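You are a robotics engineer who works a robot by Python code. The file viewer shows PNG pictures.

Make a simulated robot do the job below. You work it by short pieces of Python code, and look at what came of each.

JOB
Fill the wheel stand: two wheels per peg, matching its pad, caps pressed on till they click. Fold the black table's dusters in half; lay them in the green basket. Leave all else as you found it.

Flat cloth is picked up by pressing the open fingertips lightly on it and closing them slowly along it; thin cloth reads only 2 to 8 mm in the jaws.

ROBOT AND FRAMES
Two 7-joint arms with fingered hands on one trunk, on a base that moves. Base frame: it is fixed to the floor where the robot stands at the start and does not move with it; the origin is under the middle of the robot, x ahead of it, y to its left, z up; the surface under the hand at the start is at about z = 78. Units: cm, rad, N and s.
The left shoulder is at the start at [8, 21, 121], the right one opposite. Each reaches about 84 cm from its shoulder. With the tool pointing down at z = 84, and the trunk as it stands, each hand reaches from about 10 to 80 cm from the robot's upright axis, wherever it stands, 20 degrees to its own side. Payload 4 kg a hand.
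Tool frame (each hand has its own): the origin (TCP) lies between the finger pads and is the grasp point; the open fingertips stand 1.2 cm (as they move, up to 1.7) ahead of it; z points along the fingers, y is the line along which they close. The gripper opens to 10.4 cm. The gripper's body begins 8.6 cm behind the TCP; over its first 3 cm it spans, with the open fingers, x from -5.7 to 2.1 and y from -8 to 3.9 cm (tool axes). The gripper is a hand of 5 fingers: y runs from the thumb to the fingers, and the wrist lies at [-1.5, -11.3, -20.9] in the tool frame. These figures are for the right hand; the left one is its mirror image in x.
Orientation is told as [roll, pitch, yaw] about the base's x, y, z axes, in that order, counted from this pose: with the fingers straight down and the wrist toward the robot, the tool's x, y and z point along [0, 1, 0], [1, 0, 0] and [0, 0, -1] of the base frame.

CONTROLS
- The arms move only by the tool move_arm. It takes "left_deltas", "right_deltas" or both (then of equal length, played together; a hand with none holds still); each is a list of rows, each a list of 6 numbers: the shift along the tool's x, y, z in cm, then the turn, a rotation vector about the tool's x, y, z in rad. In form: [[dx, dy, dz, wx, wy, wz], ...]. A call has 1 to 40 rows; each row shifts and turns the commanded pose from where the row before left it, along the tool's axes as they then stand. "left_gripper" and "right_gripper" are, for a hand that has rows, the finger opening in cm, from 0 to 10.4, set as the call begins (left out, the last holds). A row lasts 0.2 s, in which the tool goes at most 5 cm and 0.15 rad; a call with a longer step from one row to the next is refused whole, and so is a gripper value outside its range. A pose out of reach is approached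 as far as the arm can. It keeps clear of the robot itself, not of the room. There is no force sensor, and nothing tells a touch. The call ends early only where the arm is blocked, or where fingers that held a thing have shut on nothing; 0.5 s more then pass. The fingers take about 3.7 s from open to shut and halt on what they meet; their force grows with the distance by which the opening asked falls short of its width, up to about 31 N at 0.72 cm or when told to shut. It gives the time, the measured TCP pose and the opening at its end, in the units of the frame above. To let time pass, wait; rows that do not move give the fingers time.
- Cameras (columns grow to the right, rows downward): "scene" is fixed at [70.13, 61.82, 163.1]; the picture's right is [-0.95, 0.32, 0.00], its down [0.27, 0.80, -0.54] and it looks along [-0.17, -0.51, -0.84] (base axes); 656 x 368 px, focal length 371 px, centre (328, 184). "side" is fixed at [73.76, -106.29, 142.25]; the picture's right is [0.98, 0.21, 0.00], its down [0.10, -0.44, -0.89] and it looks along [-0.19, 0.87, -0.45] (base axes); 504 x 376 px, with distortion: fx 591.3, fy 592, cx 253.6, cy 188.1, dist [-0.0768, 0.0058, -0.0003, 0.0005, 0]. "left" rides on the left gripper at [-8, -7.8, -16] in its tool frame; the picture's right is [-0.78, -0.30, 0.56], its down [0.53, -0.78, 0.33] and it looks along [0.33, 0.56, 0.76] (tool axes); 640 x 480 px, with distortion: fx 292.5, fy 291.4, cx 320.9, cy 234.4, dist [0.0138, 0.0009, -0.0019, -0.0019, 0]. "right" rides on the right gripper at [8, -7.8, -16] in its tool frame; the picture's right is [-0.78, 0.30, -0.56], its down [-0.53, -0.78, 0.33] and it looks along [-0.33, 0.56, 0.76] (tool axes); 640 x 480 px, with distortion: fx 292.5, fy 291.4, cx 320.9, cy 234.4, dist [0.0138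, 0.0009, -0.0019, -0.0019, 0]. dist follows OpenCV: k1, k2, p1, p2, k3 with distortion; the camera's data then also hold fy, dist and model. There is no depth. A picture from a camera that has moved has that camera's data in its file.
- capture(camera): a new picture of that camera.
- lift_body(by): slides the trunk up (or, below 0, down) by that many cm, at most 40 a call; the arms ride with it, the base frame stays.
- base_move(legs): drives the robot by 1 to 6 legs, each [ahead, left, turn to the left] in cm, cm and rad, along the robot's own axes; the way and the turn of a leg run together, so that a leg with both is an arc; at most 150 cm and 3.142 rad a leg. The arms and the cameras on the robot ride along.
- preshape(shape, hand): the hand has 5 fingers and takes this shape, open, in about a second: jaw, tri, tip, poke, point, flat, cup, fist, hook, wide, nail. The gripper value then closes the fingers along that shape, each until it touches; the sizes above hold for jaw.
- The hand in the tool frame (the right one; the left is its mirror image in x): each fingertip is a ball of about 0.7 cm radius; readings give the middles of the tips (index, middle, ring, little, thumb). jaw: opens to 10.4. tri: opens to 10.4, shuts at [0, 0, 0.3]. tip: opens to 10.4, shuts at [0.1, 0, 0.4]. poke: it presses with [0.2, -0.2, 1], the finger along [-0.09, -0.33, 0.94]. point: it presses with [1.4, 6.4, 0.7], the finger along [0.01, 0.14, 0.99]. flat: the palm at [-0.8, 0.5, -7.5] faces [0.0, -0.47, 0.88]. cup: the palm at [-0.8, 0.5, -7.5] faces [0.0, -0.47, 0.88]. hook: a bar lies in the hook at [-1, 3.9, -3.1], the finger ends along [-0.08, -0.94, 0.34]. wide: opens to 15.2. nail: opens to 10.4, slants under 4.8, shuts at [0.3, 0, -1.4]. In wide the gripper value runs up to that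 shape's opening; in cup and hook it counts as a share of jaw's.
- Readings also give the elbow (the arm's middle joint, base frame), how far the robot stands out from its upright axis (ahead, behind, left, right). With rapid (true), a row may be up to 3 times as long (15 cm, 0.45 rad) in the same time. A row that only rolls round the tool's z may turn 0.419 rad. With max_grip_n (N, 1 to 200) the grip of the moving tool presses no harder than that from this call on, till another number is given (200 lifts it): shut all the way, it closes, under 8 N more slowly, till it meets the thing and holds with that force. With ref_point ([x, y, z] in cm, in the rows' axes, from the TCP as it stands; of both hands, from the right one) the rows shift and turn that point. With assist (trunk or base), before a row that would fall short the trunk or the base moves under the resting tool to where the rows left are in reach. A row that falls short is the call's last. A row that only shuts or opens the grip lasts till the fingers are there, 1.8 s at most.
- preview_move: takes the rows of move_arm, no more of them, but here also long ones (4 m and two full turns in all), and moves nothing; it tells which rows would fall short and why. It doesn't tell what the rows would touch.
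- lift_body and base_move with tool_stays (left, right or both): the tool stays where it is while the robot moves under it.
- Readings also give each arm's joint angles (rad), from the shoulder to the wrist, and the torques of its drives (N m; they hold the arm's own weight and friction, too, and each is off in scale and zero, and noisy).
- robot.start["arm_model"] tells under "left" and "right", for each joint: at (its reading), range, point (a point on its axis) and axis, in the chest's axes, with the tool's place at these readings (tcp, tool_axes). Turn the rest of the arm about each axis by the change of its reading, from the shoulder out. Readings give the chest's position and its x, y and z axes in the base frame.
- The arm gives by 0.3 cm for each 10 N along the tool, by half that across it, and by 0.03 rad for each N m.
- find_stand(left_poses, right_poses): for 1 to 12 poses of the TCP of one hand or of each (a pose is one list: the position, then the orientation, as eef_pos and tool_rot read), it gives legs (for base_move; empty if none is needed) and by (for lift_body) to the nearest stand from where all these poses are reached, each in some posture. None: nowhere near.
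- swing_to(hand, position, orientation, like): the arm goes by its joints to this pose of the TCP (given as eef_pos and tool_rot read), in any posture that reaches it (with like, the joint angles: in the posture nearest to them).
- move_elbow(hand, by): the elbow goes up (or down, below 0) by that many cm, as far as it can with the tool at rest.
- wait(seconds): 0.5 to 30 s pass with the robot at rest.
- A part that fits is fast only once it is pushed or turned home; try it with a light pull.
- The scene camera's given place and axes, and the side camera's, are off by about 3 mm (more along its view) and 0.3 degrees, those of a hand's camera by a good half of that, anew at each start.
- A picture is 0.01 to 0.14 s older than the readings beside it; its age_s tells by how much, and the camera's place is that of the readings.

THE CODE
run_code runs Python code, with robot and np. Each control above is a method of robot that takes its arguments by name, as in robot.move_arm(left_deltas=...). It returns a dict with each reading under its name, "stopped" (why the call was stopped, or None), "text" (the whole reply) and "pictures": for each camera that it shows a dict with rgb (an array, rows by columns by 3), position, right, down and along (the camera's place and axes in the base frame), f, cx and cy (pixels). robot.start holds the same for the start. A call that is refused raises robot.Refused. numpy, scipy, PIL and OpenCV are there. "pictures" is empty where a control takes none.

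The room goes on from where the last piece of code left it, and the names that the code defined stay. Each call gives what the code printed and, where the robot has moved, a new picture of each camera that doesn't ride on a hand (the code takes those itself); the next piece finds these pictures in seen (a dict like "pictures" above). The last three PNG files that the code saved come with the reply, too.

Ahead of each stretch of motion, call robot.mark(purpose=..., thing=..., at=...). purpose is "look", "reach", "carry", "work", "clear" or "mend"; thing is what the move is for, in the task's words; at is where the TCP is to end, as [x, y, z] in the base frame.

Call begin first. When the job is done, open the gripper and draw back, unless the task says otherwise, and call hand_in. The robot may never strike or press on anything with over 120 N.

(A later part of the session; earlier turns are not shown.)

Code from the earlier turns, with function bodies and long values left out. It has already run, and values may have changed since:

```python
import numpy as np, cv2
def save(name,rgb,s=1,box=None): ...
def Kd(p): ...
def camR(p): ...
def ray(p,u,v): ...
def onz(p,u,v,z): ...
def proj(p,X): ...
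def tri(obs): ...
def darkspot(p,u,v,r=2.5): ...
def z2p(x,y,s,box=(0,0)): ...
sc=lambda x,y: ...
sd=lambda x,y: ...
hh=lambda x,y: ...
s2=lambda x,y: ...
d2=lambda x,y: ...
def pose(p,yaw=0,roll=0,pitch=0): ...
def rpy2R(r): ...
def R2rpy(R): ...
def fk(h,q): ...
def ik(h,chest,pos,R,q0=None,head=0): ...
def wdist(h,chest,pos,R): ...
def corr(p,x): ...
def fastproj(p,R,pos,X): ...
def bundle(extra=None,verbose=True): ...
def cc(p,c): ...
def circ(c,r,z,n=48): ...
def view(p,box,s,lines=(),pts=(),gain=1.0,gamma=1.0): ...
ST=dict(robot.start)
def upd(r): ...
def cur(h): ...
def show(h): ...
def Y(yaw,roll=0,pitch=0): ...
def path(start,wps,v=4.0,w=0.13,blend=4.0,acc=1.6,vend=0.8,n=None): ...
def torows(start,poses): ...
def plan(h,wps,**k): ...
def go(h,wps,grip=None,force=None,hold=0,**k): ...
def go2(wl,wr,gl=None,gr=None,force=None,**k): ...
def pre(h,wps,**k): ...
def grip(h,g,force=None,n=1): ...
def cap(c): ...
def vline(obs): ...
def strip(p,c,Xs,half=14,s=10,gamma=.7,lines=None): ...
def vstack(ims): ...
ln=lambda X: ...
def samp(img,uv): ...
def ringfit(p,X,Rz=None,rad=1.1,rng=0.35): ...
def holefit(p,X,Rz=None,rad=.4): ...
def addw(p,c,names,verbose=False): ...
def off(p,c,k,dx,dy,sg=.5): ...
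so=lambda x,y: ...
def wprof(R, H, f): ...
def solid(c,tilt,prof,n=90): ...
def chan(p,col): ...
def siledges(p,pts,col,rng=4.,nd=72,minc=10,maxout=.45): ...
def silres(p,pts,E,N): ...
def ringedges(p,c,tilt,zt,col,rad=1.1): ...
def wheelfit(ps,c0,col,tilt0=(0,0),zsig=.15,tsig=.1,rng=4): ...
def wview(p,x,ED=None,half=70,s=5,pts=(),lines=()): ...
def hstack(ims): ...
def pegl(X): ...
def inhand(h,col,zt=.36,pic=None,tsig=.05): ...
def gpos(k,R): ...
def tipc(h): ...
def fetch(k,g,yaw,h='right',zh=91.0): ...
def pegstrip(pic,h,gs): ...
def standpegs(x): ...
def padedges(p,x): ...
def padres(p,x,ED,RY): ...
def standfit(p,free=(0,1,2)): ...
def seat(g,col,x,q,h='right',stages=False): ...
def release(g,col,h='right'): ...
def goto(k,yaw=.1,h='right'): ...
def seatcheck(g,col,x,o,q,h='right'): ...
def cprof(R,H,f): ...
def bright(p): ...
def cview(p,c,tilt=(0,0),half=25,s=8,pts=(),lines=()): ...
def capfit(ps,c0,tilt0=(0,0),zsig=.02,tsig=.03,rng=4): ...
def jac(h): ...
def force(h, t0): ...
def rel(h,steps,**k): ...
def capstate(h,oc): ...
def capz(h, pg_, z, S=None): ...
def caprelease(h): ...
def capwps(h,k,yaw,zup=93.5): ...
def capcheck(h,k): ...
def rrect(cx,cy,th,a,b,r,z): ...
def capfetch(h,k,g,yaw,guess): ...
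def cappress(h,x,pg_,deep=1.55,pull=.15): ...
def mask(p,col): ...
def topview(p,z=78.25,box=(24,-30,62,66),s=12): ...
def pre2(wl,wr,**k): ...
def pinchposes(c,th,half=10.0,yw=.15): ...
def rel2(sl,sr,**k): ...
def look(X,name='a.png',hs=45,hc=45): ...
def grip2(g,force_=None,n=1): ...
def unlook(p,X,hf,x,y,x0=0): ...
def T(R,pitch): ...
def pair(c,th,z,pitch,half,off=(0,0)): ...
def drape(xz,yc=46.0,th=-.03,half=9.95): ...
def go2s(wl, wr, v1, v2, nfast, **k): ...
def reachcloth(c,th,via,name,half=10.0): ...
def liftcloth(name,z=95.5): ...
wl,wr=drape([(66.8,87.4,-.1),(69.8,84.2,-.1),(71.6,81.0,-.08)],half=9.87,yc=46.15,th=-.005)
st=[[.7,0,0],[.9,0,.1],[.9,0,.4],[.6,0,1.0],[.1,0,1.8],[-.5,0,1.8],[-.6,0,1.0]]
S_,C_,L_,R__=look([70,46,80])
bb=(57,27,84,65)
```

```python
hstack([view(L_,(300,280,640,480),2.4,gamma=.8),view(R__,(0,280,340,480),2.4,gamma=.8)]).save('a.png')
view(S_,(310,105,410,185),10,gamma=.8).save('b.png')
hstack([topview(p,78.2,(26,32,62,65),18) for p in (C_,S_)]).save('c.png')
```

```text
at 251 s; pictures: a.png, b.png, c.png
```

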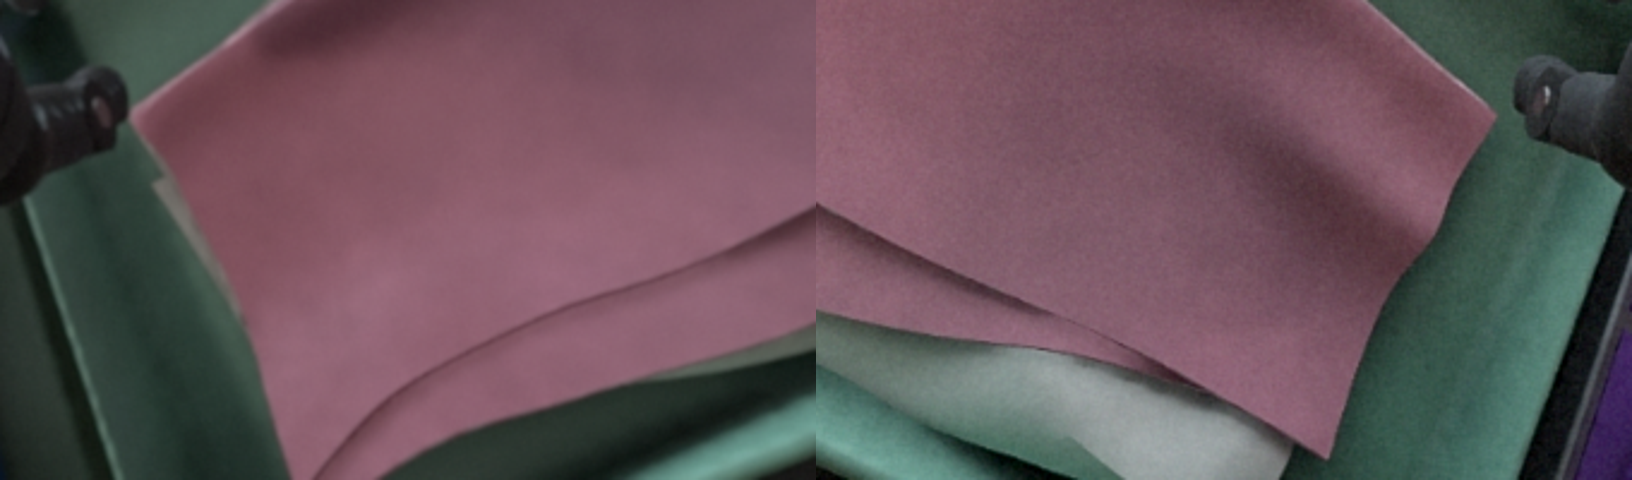

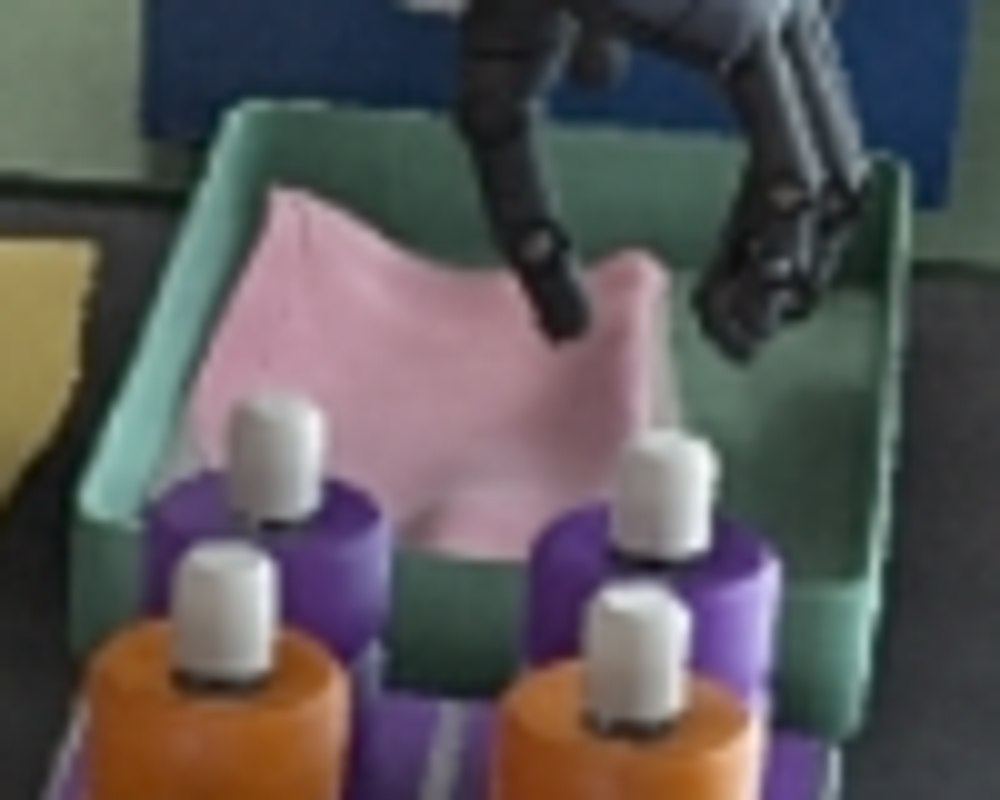

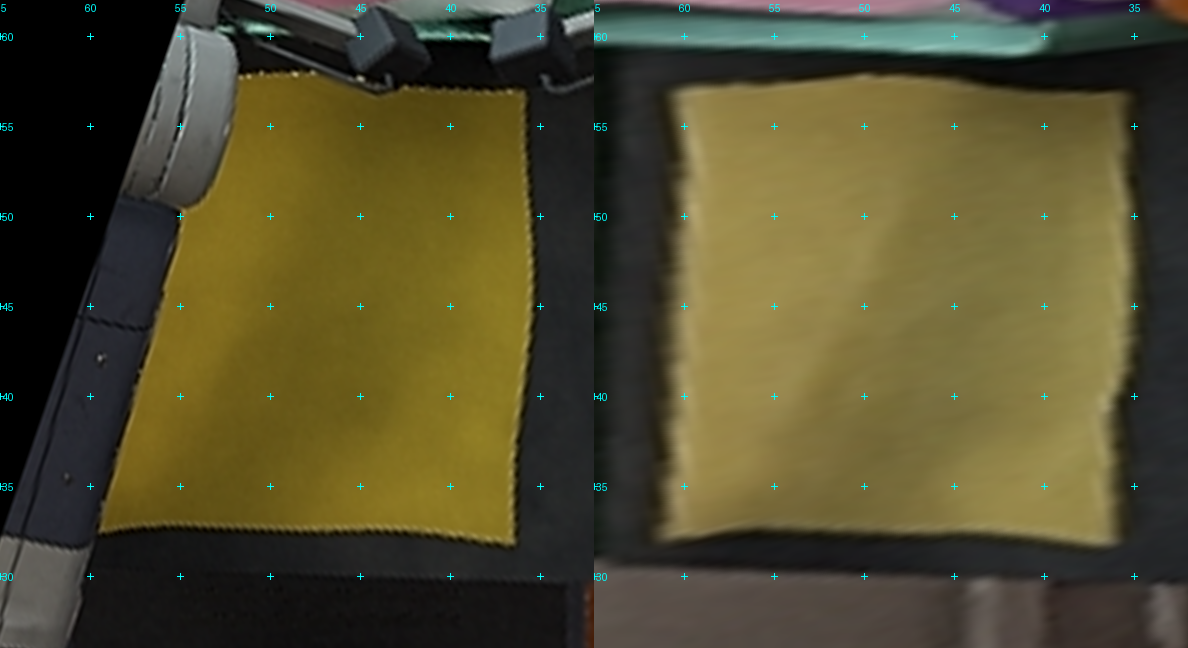

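```python
print(tri([(L_,355.4,329.2),(S_,375,130.5)]))
def reachcloth2(c,th,via,name,half=10.0,pt=-.005):
    (a,Ra),(b,Rb)=pair(c,th,84.5,pt,half)
    wl=[];wr=[]
    for v_ in via:
        u,w_=pair(v_[:2],th,v_[2],v_[3],half); wl.append(u); wr.append(w_)
    wl+=[(a,Ra),(np.r_[a[:2],79.75],Ra)]; wr+=[(b,Rb),(np.r_[b[:2],79.75],Rb)]
    r=pre2(wl,wr,v=3.5,vend=.4,acc=.8); assert r['text'].startswith('every'),r['text']
    robot.mark(purpose='reach',thing=name,at=[b[0],b[1],78.9])
    go2(wl,wr,gl=5.4,gr=5.4,force=25,v=3.5,vend=.4,acc=.8)
    TL,TR=np.array(ST['left_joint torques']),np.array(ST['right_joint torques'])
    A={h+'_deltas':torows(cur(h),[(np.r_[p_[:2],z],R_) for z in (79.3,79.0,zz)]) for h,p_,R_,zz in (('left',a,Ra,78.85),('right',b,Rb,78.8))}
    upd(robot.move_arm(**A)); show('left'); show('right')
    print(force('left',TL).round(1),force('right',TR).round(1))
    for h in ('left','right'):
        p_,R_=cur(h); print(h,(np.array(ST[h+'_fingertips'])@R_.T+p_).round(2)[[0,1,4]].tolist())
reachcloth2((44.8,48.2),-.02,[(64,46.8,89,-.06),(53,47.7,88.5,-.02)],'yellow duster')
S_,C_,L_,R__=look([45,48,79])
yb=(26,32,60,65)
hstack([topview(p,78.2,yb,12) for p in (C_,S_,L_,R__)]).save('b.png')
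```

```text
(array([73.6740507 , 58.57717322, 79.82041796]), [[0.3, 0.3], [0.1, -0.1]])
every row is in reach
left fingertips at the last pose, as now bent (base frame): [[46.8, 57.2, 79.5], [47.0, 58.9, 79.5], [47.3, 60.6, 79.9], [47.8, 62.0, 81.1], [43.0, 58.4, 79.6]]
right fingertips at the last pose, as now bent (base frame): [[46.4, 39.1, 79.4], [46.6, 37.4, 79.4], [46.9, 35.7, 79.8], [47.2, 34.4, 81.0], [42.6, 38.0, 79.5]]
left [44.93, 58.07, 79.98] [-0.002, -0.003, -0.169] gap 5.32 elbow [6.2, 53.8, 91.8] t 255.3
right [44.62, 38.24, 79.89] [0.002, -0.003, 0.129] gap 5.36 elbow [9.7, 19.4, 91.1] t 255.3
left [45.03, 58.16, 79.27] [-0.002, -0.007, -0.168] gap 5.4 elbow [6.1, 53.7, 91.9] t 256.2
right [44.53, 38.21, 79.18] [0.002, -0.003, 0.129] gap 5.4 elbow [9.7, 19.1, 91.2] t 256.2
[-1.3  0.   9. ] [ 0.2 -1.3  8.5]
left [[48.2, 56.9, 78.9], [48.56, 58.69, 78.96], [41.54, 58.72, 78.86]]
right [[47.88, 39.31, 78.77], [48.07, 37.61, 78.78], [41.03, 37.63, 78.8]]
at 256 s; pictures: scene, side, a.png, b.png
```

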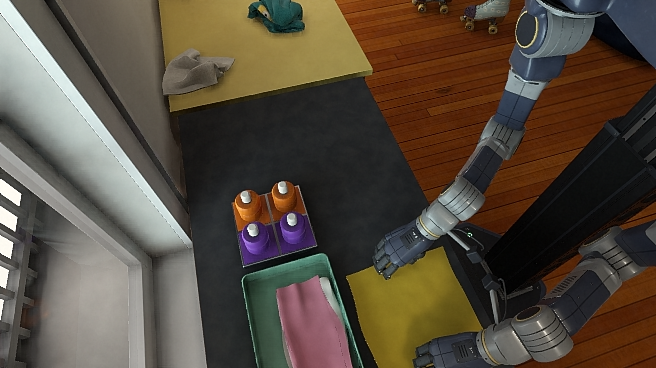

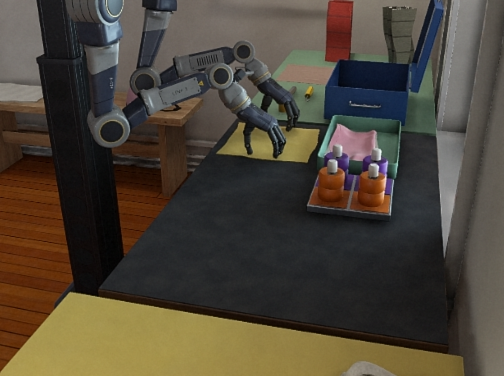

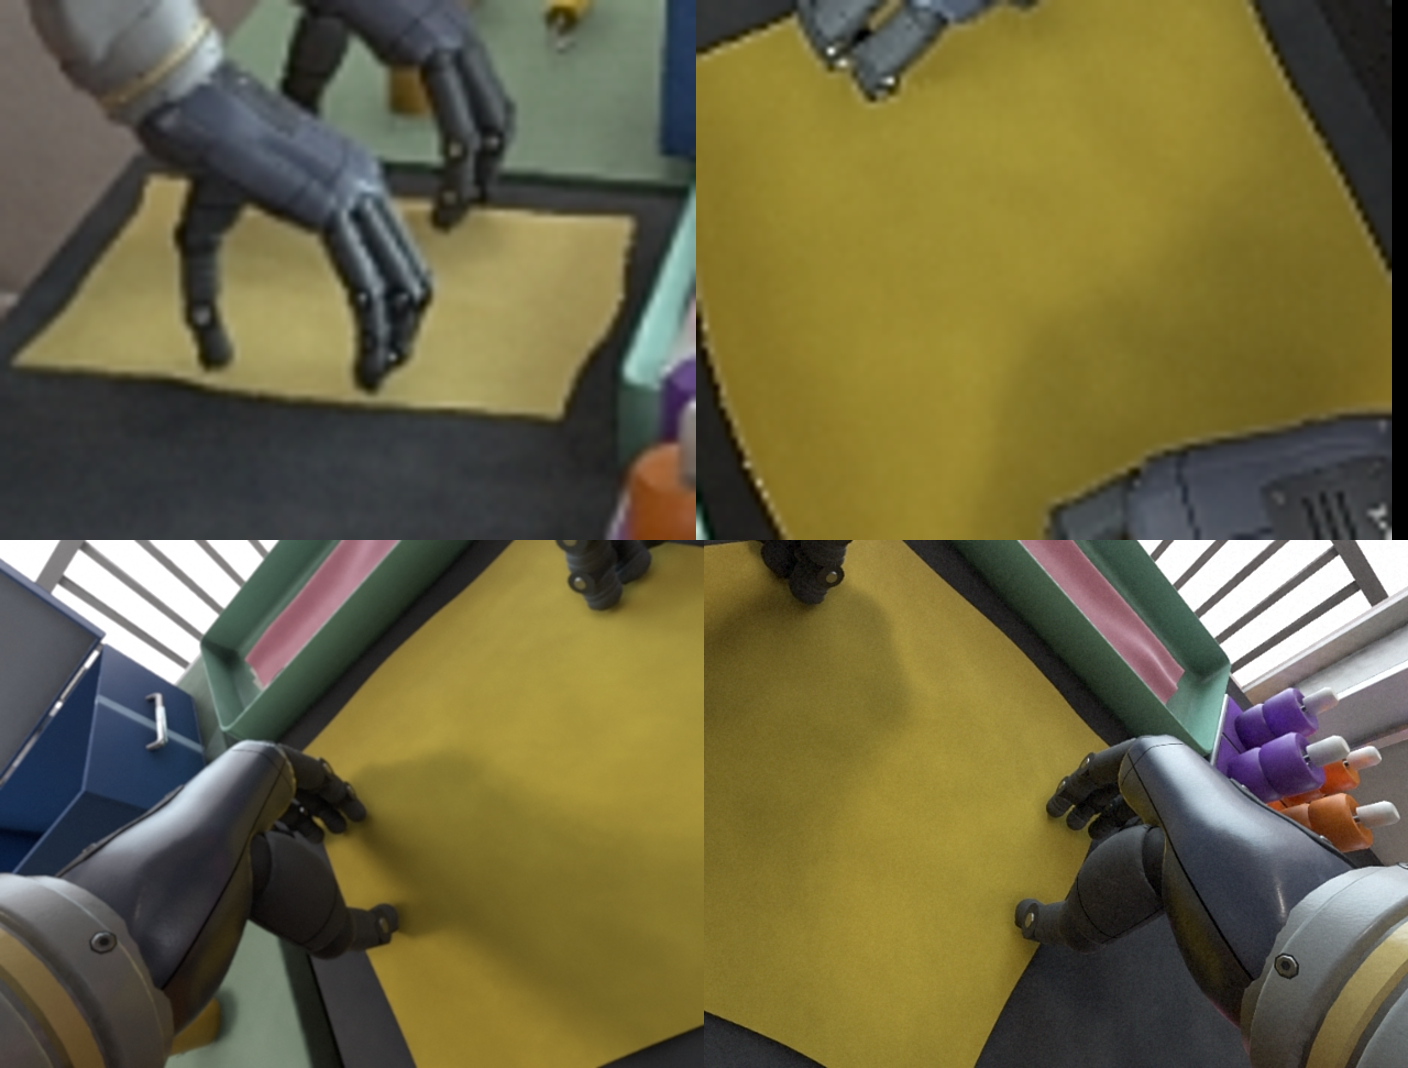

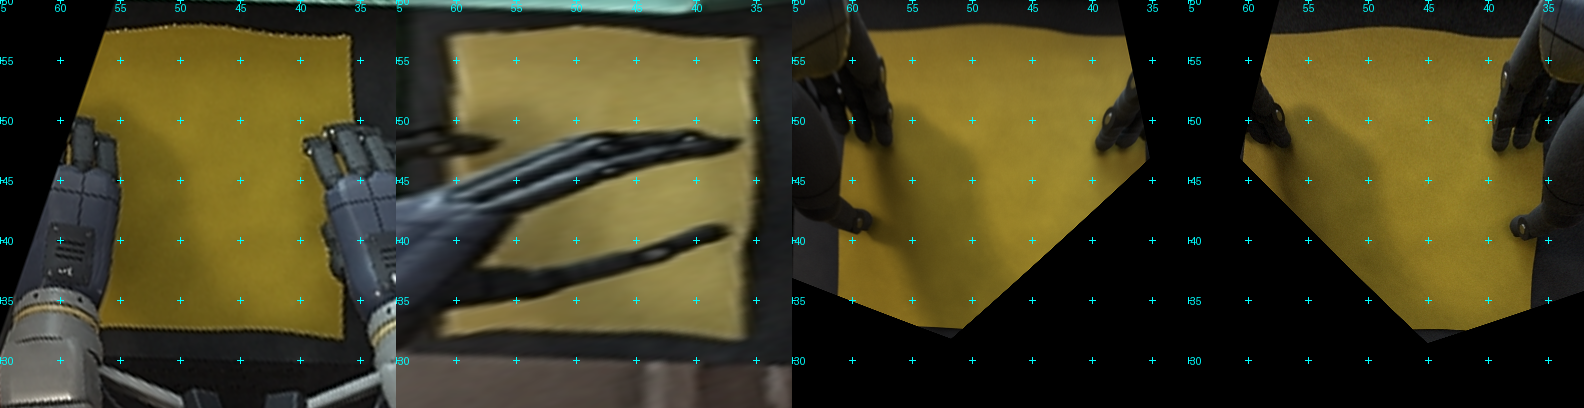

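```python
robot.mark(purpose='work',thing='yellow duster',at=[44.6,38.2,79.1])
grip2(2.8,25)
S_,C_,L_,R__=look([45,48,79])
hstack([topview(p,78.2,yb,12) for p in (C_,S_,L_,R__)]).save('b.png')
```

```text
left [45.14, 58.15, 79.05] [-0.002, -0.009, -0.171] gap 2.39 elbow [6.1, 53.6, 91.9] t 257.3
right [44.67, 38.32, 78.98] [0.0, -0.007, 0.133] gap 2.39 elbow [9.7, 18.9, 91.1] t 257.3
[[-0.53, 1.29, 0.07], [1.1, 1.6, 0.12], [2.79, 1.77, 0.03], [4.31, 2.03, -1.2], [-0.23, 0.02, -0.37]] [[0.59, 1.16, 0.16], [-1.07, 1.89, 0.16], [-2.85, 1.77, 0.09], [-4.27, 2.1, -1.23], [0.18, -0.04, -0.38]]
at 257 s; pictures: scene, side, a.png, b.png
```

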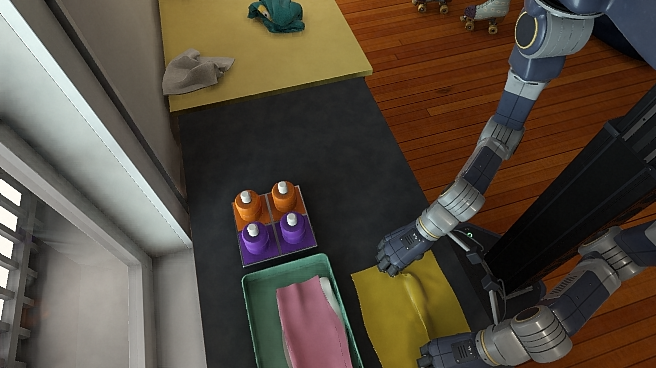

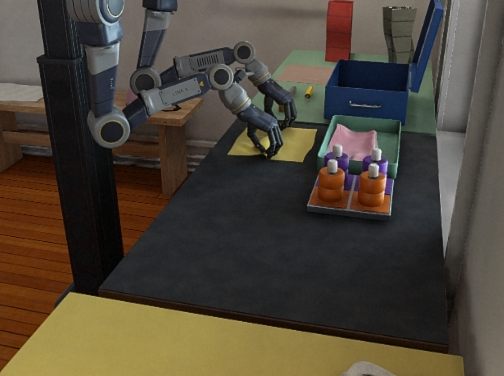

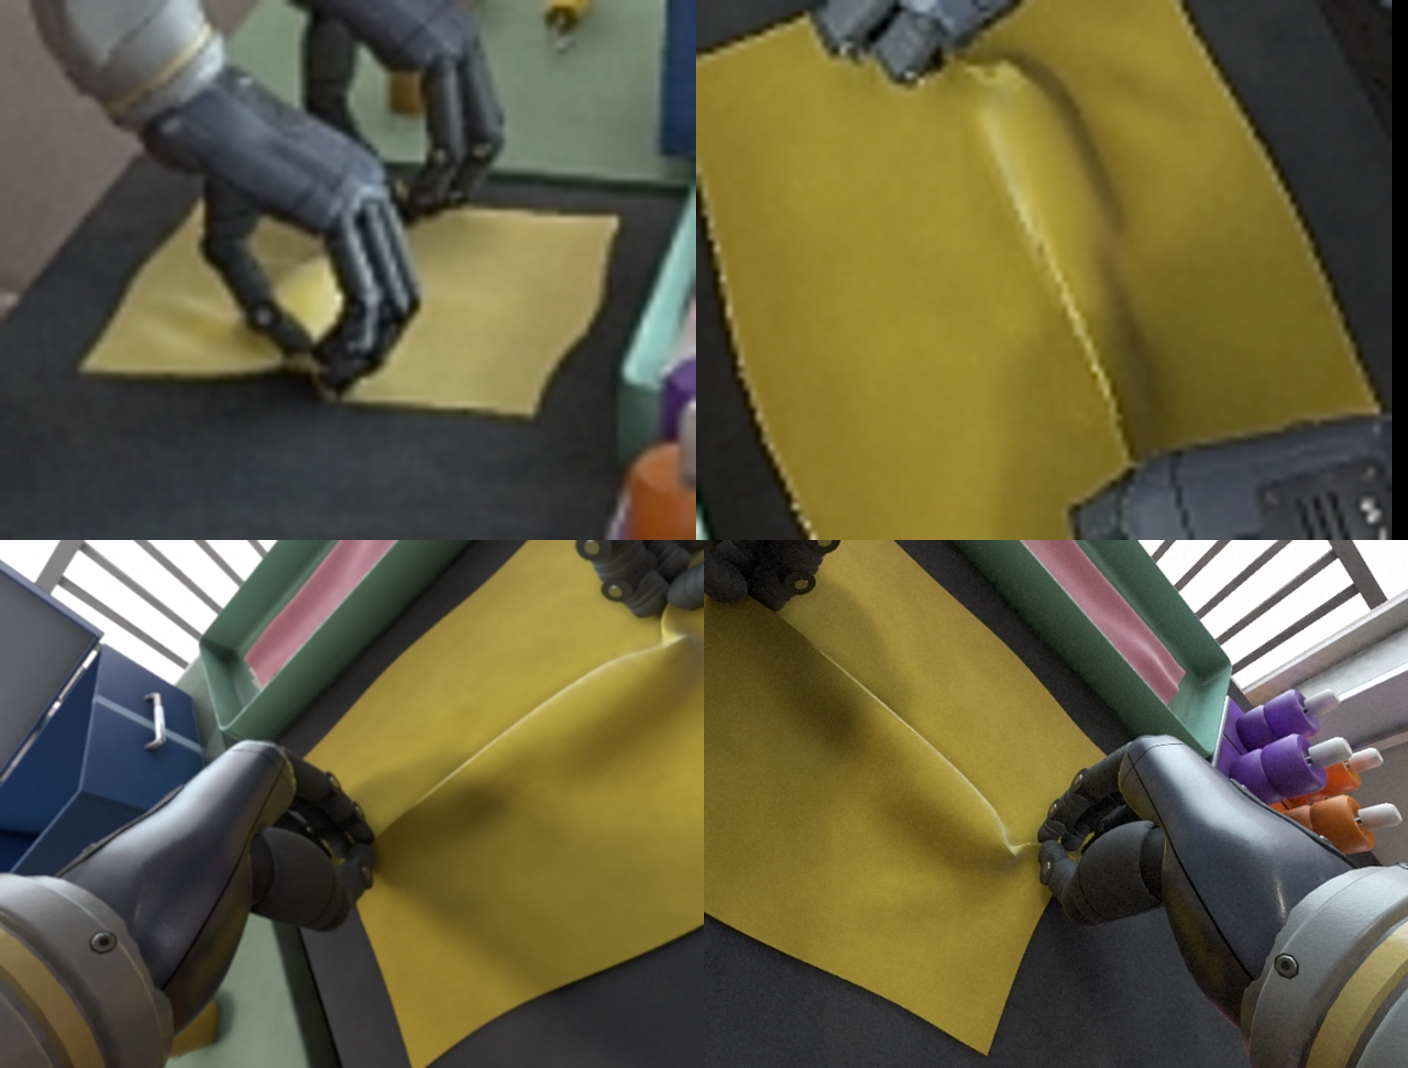

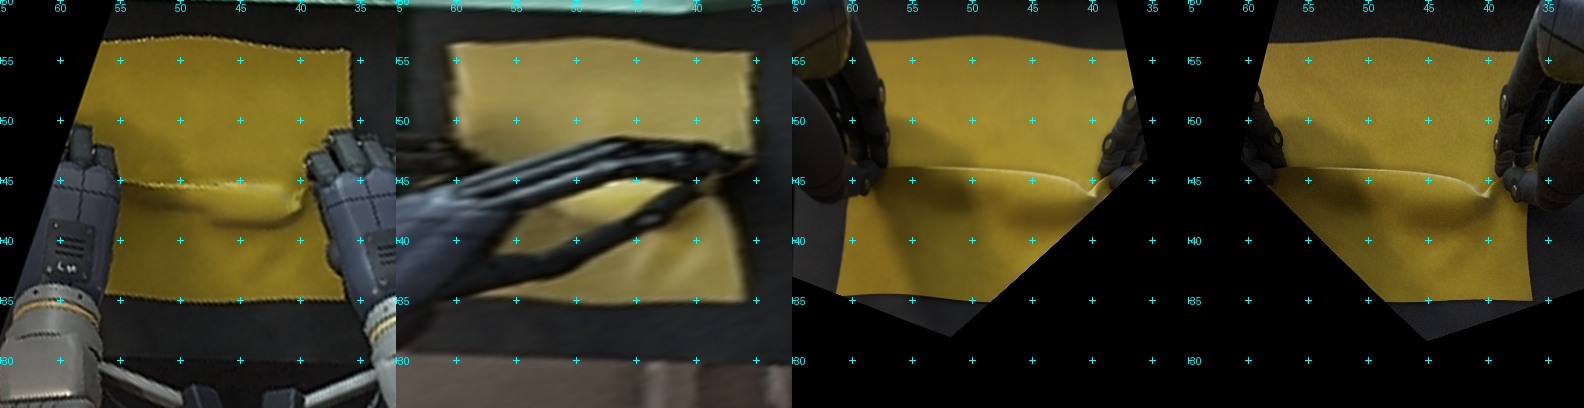

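```python
grip2(0,25)
S_,C_,L_,R__=look([45,48,79])
hstack([topview(p,78.2,yb,12) for p in (C_,S_,L_,R__)]).save('b.png')
```

```text
left [45.15, 58.17, 79.24] [-0.002, -0.014, -0.168] gap 0.76 elbow [6.1, 53.6, 91.9] t 259.2
right [44.63, 38.15, 79.01] [-0.002, -0.011, 0.131] gap 0.8 elbow [9.6, 18.9, 91.1] t 259.2
[[-0.56, 1.11, 0.35], [1.12, 0.91, 0.21], [2.76, 0.63, 0.11], [4.31, 0.88, -1.18], [-0.09, -0.13, -0.1]] [[0.68, 0.54, 0.18], [-1.11, 0.74, 0.18], [-2.78, 0.66, 0.09], [-4.3, 0.91, -1.17], [-0.03, 0.44, -0.36]]
at 259 s; pictures: scene, side, a.png, b.png
```

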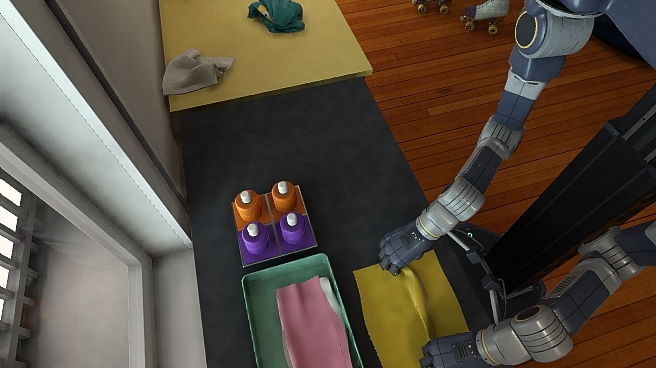

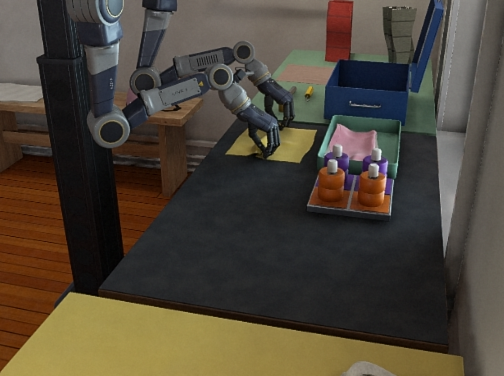

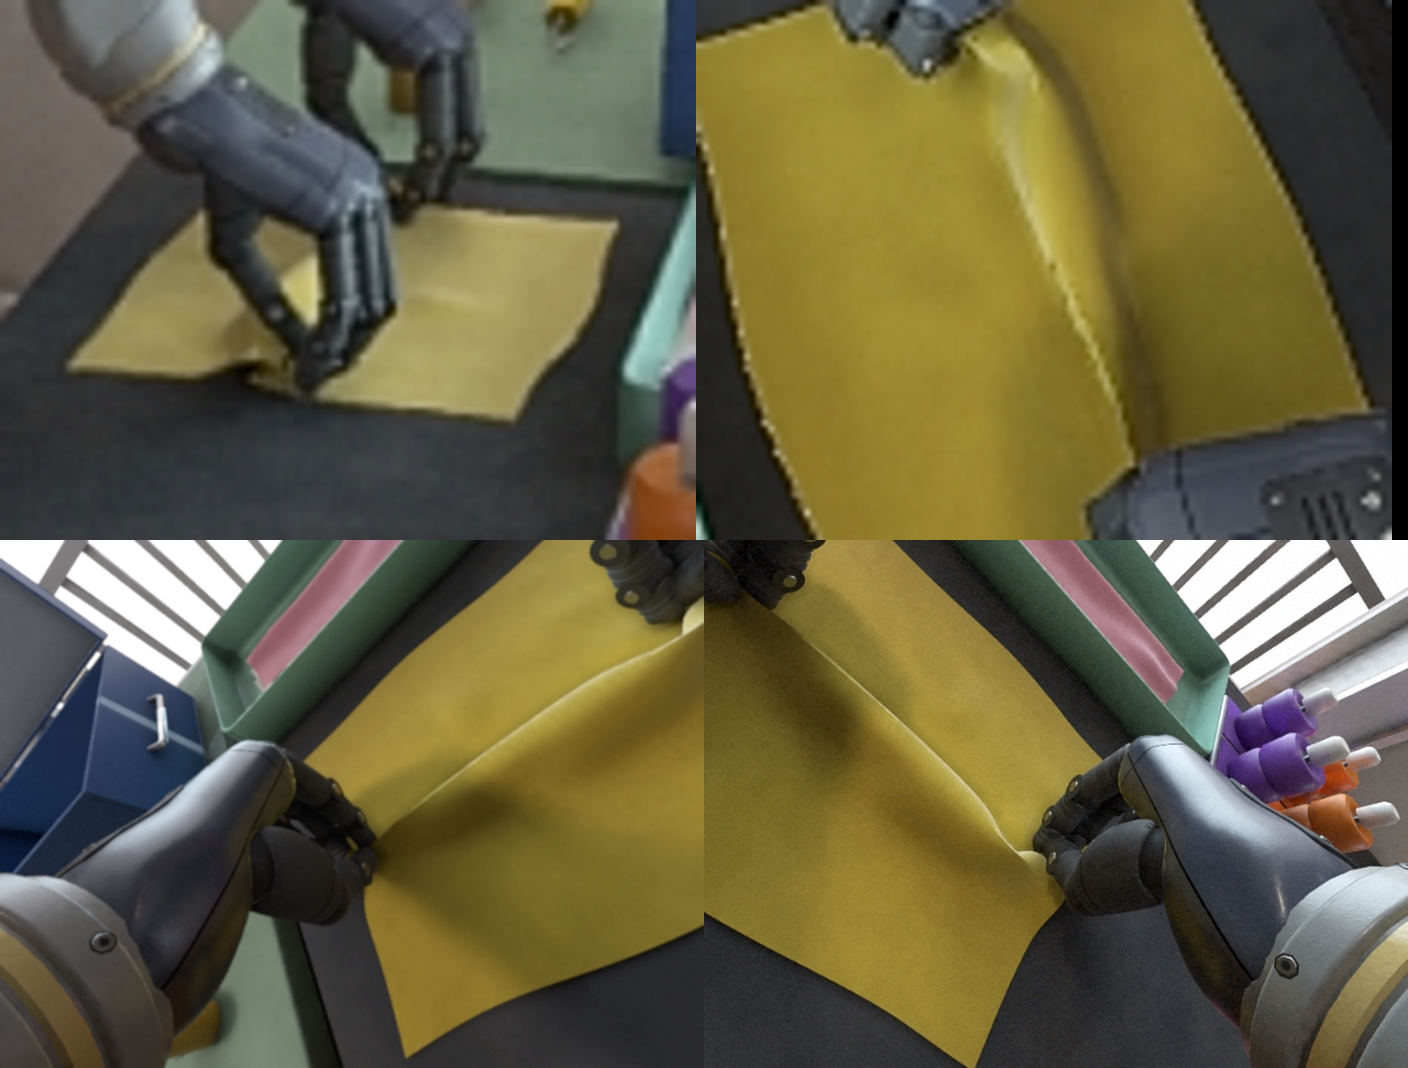

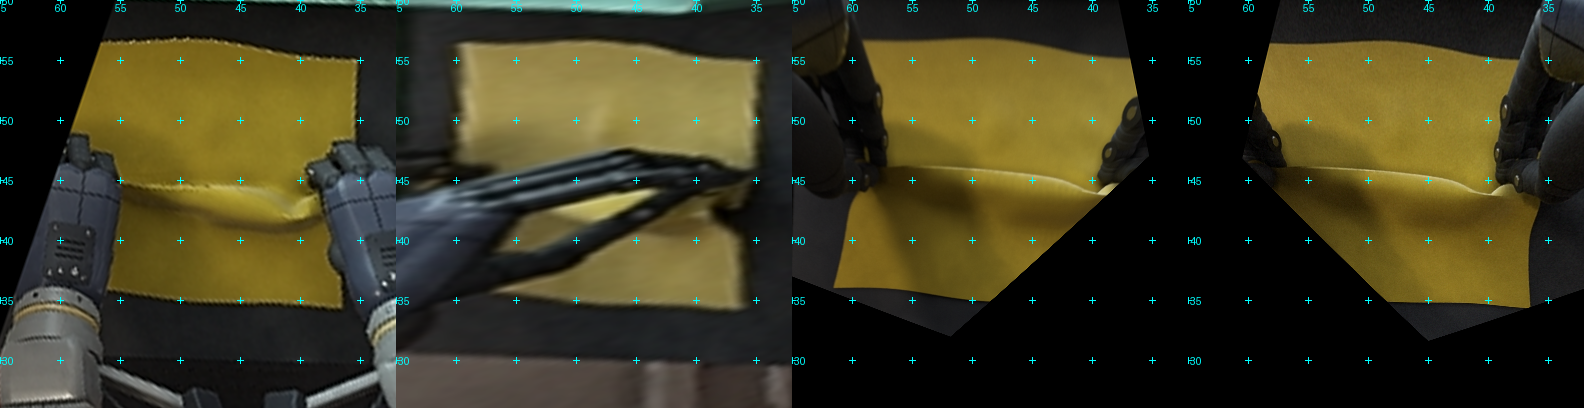

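```python
hstack([view(L_,(280,230,400,350),6,gamma=.7),view(R__,(240,230,360,350),6,gamma=.7)]).save('a.png')
u,v=proj(S_,[44.5,38,79]).round().astype(int)
u2,v2=proj(C_,[44.5,39,79]).round().astype(int)
hstack([view(S_,(u-24,v-20,u+24,v+12),16,gamma=.7),view(C_,(u2-24,v2-16,u2+24,v2+16),16,gamma=.7)]).save('b.png')
hstack([view(L_,(520,0,640,120),6,gamma=.7),view(R__,(0,0,120,120),6,gamma=.7)]).save('c.png')
```

```text
at 259 s; pictures: a.png, b.png, c.png
```

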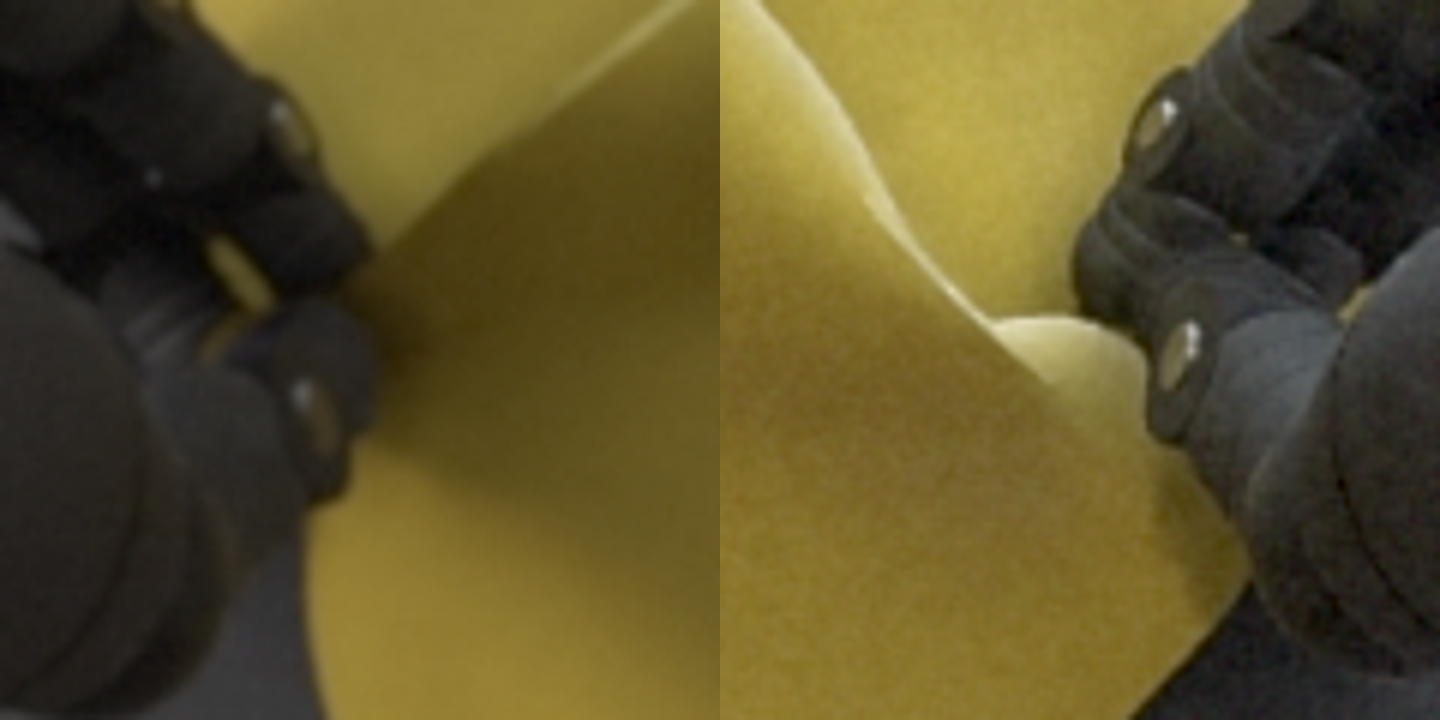

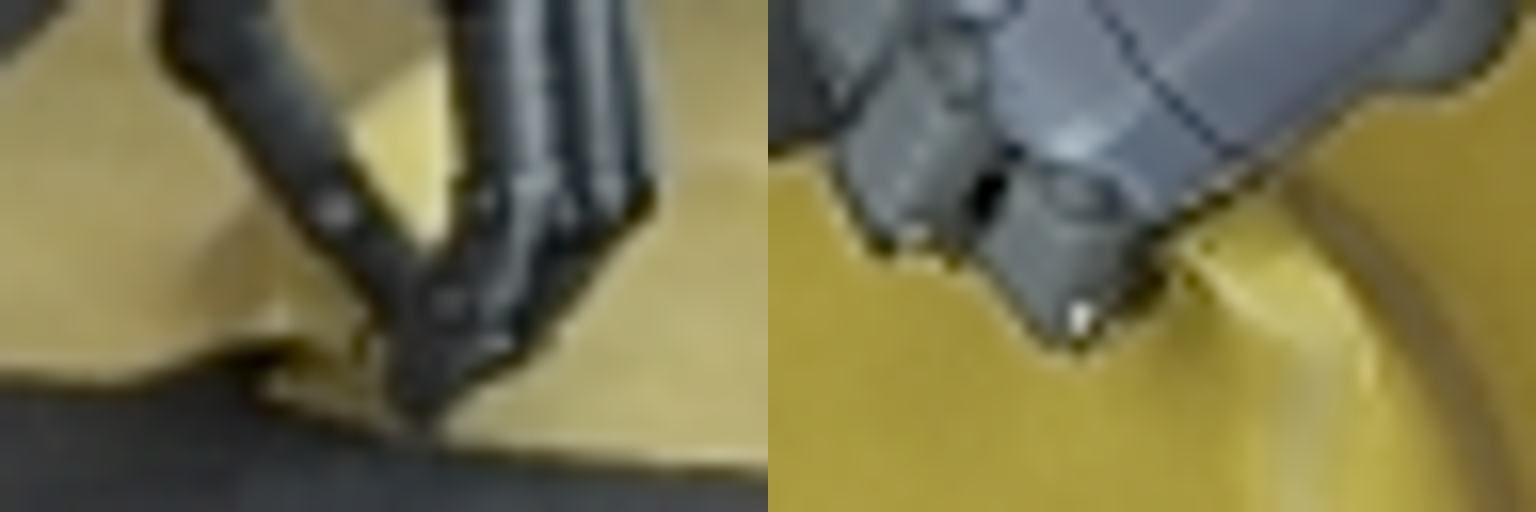

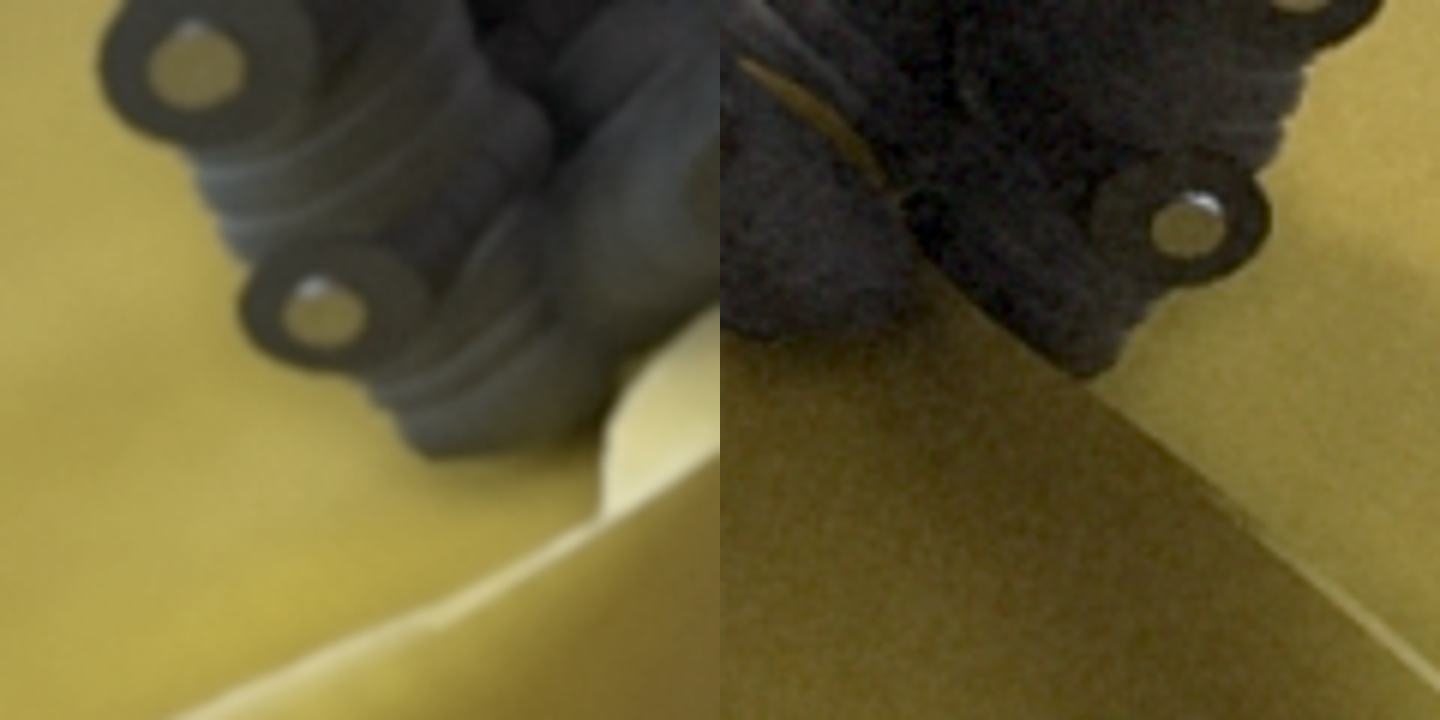

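```python
robot.mark(purpose='mend',thing='yellow duster',at=[44.6,38.7,79.1])
Rr=T(Y(-.02+.15),-.008)
wp=[([44.63,38.2,80.0],Rr),([44.63,38.3,80.9],Rr),([44.63,38.45,81.4],Rr),([44.63,38.6,81.6],Rr),([44.63,38.7,81.6],Rr),([44.63,38.7,81.5],Rr),([44.63,38.7,81.3],Rr),([44.63,38.7,81.0],Rr)]
upd(robot.move_arm(right_deltas=torows(cur('right'),[(np.array(p),R_) for p,R_ in wp]),right_gripper=5.2)); show('left'); show('right')
print(ST['left_fingertips'],ST['right_fingertips'])
S_,C_,L_,R__=look([45,42,79],hs=32,hc=32)
hstack([topview(p,78.2,yb,12) for p in (C_,S_,L_,R__)]).save('b.png')
```

```text
left [45.09, 58.1, 79.32] [0.007, -0.012, -0.169] gap 0.0 elbow [6.0, 53.6, 91.9] t 261.2
right [44.53, 38.72, 80.76] [-0.002, -0.005, 0.131] gap 5.09 elbow [9.9, 20.1, 91.2] t 261.2
[[-0.49, 0.79, 0.4], [1.05, 0.78, 0.39], [2.78, 0.08, 0.16], [4.36, 0.28, -1.21], [0.22, 0.06, -0.11]] [[0.67, 3.24, 0.48], [-1.13, 3.32, 0.44], [-2.83, 3.39, 0.02], [-4.28, 3.46, -1.19], [0.01, -3.38, 0.28]]
at 261 s; pictures: scene, side, a.png, b.png
```

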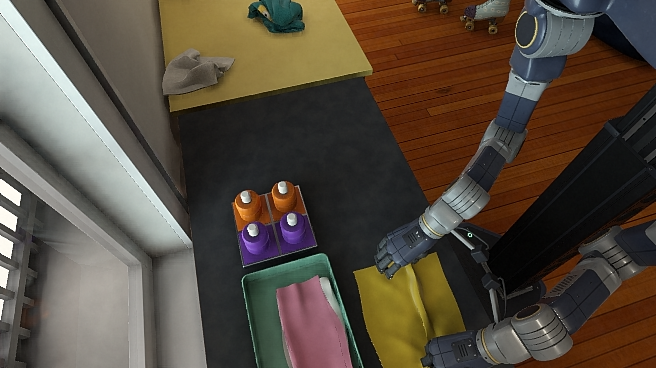

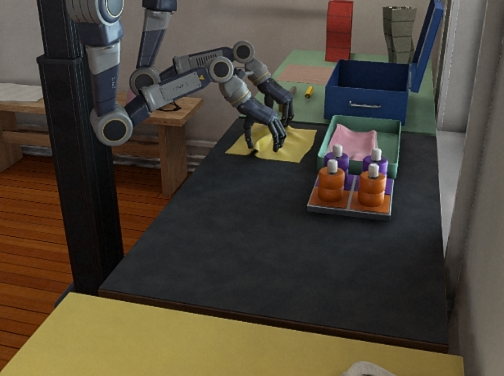

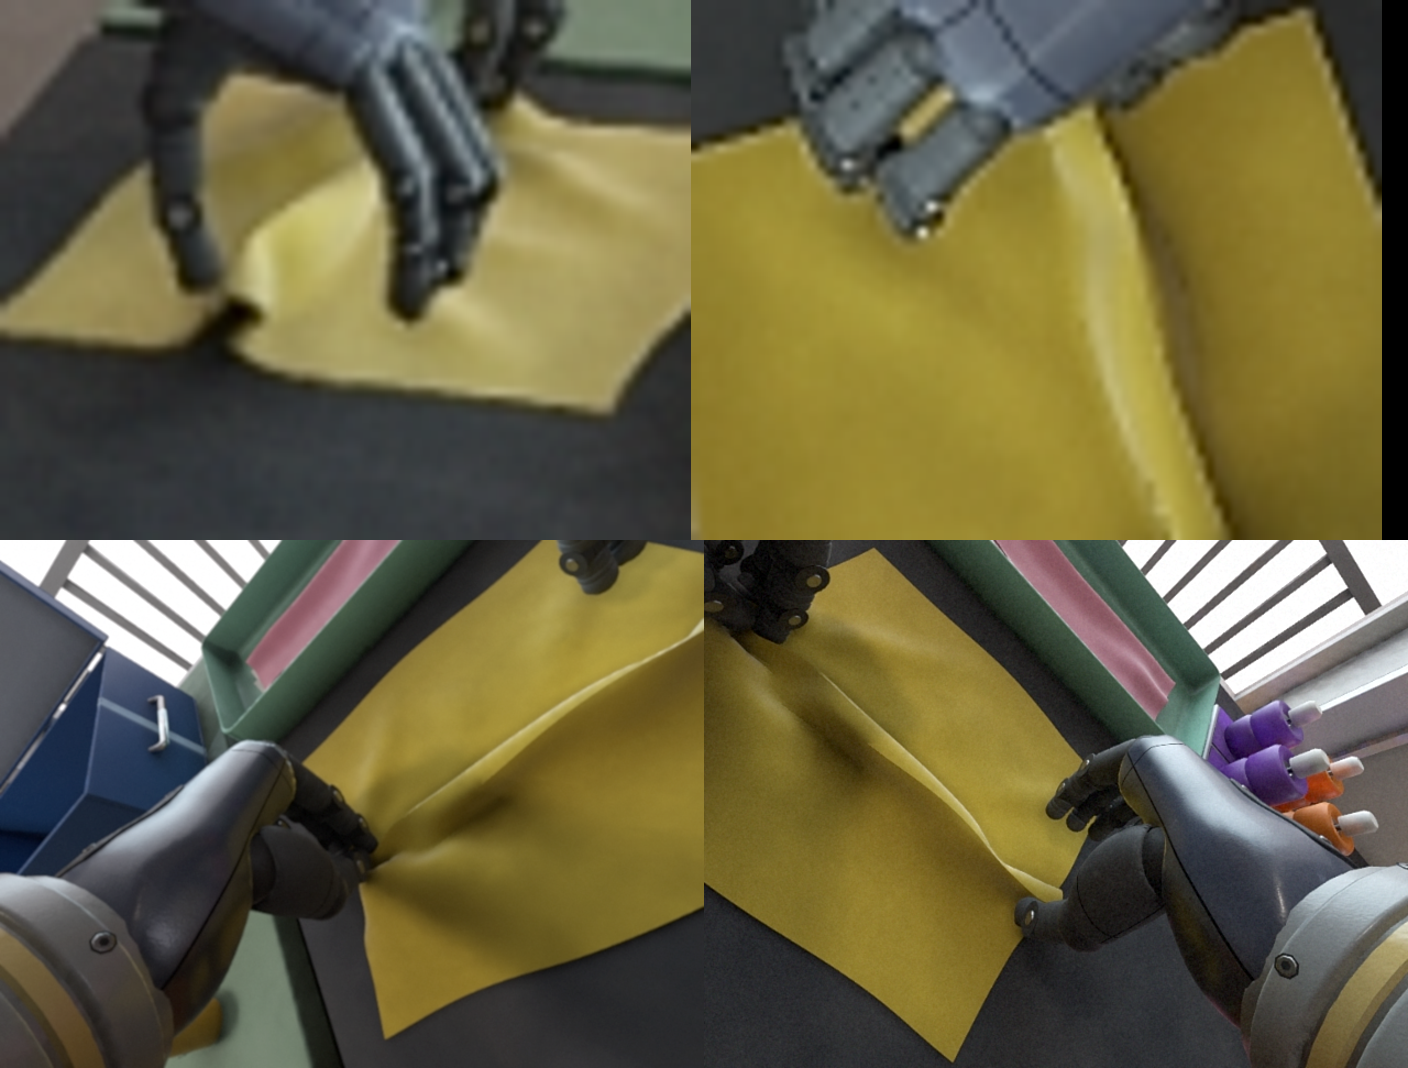

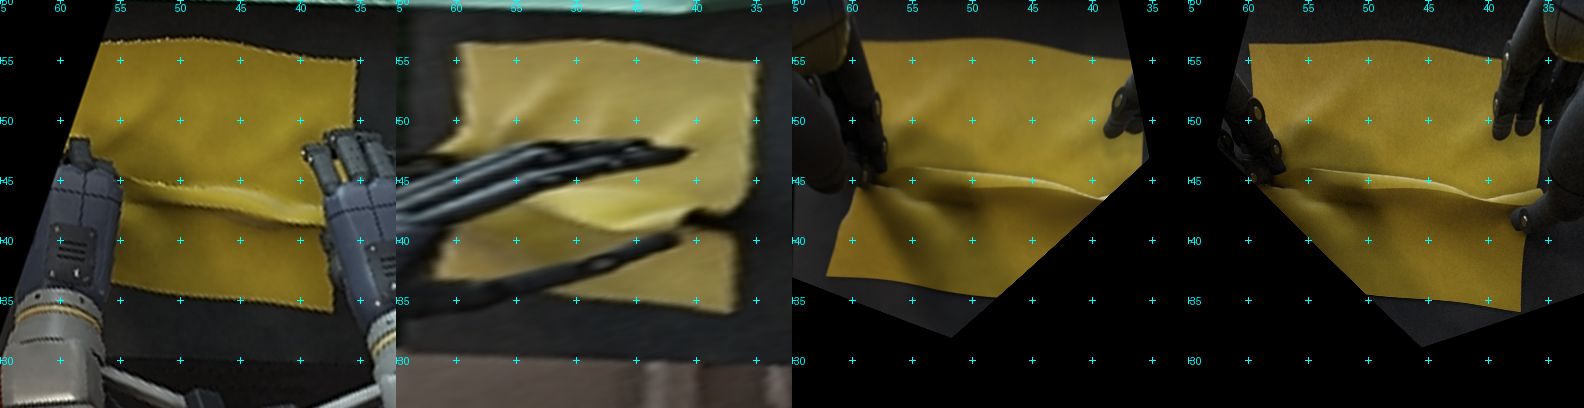

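```python
hstack([view(L_,(280,220,420,360),5,gamma=.6),view(R__,(220,240,360,380),5,gamma=.7)]).save('a.png')
u,v=proj(S_,[45.5,58,79]).round().astype(int)
hstack([view(S_,(u-24,v-20,u+24,v+16),16,gamma=.7),view(R__,(0,30,150,150),4.8,gamma=.55)]).save('b.png')
hstack([topview(p,78.2,(32,32,58,65),22) for p in (C_,R__)]).save('c.png')
```

```text
at 261 s; pictures: a.png, b.png, c.png
```

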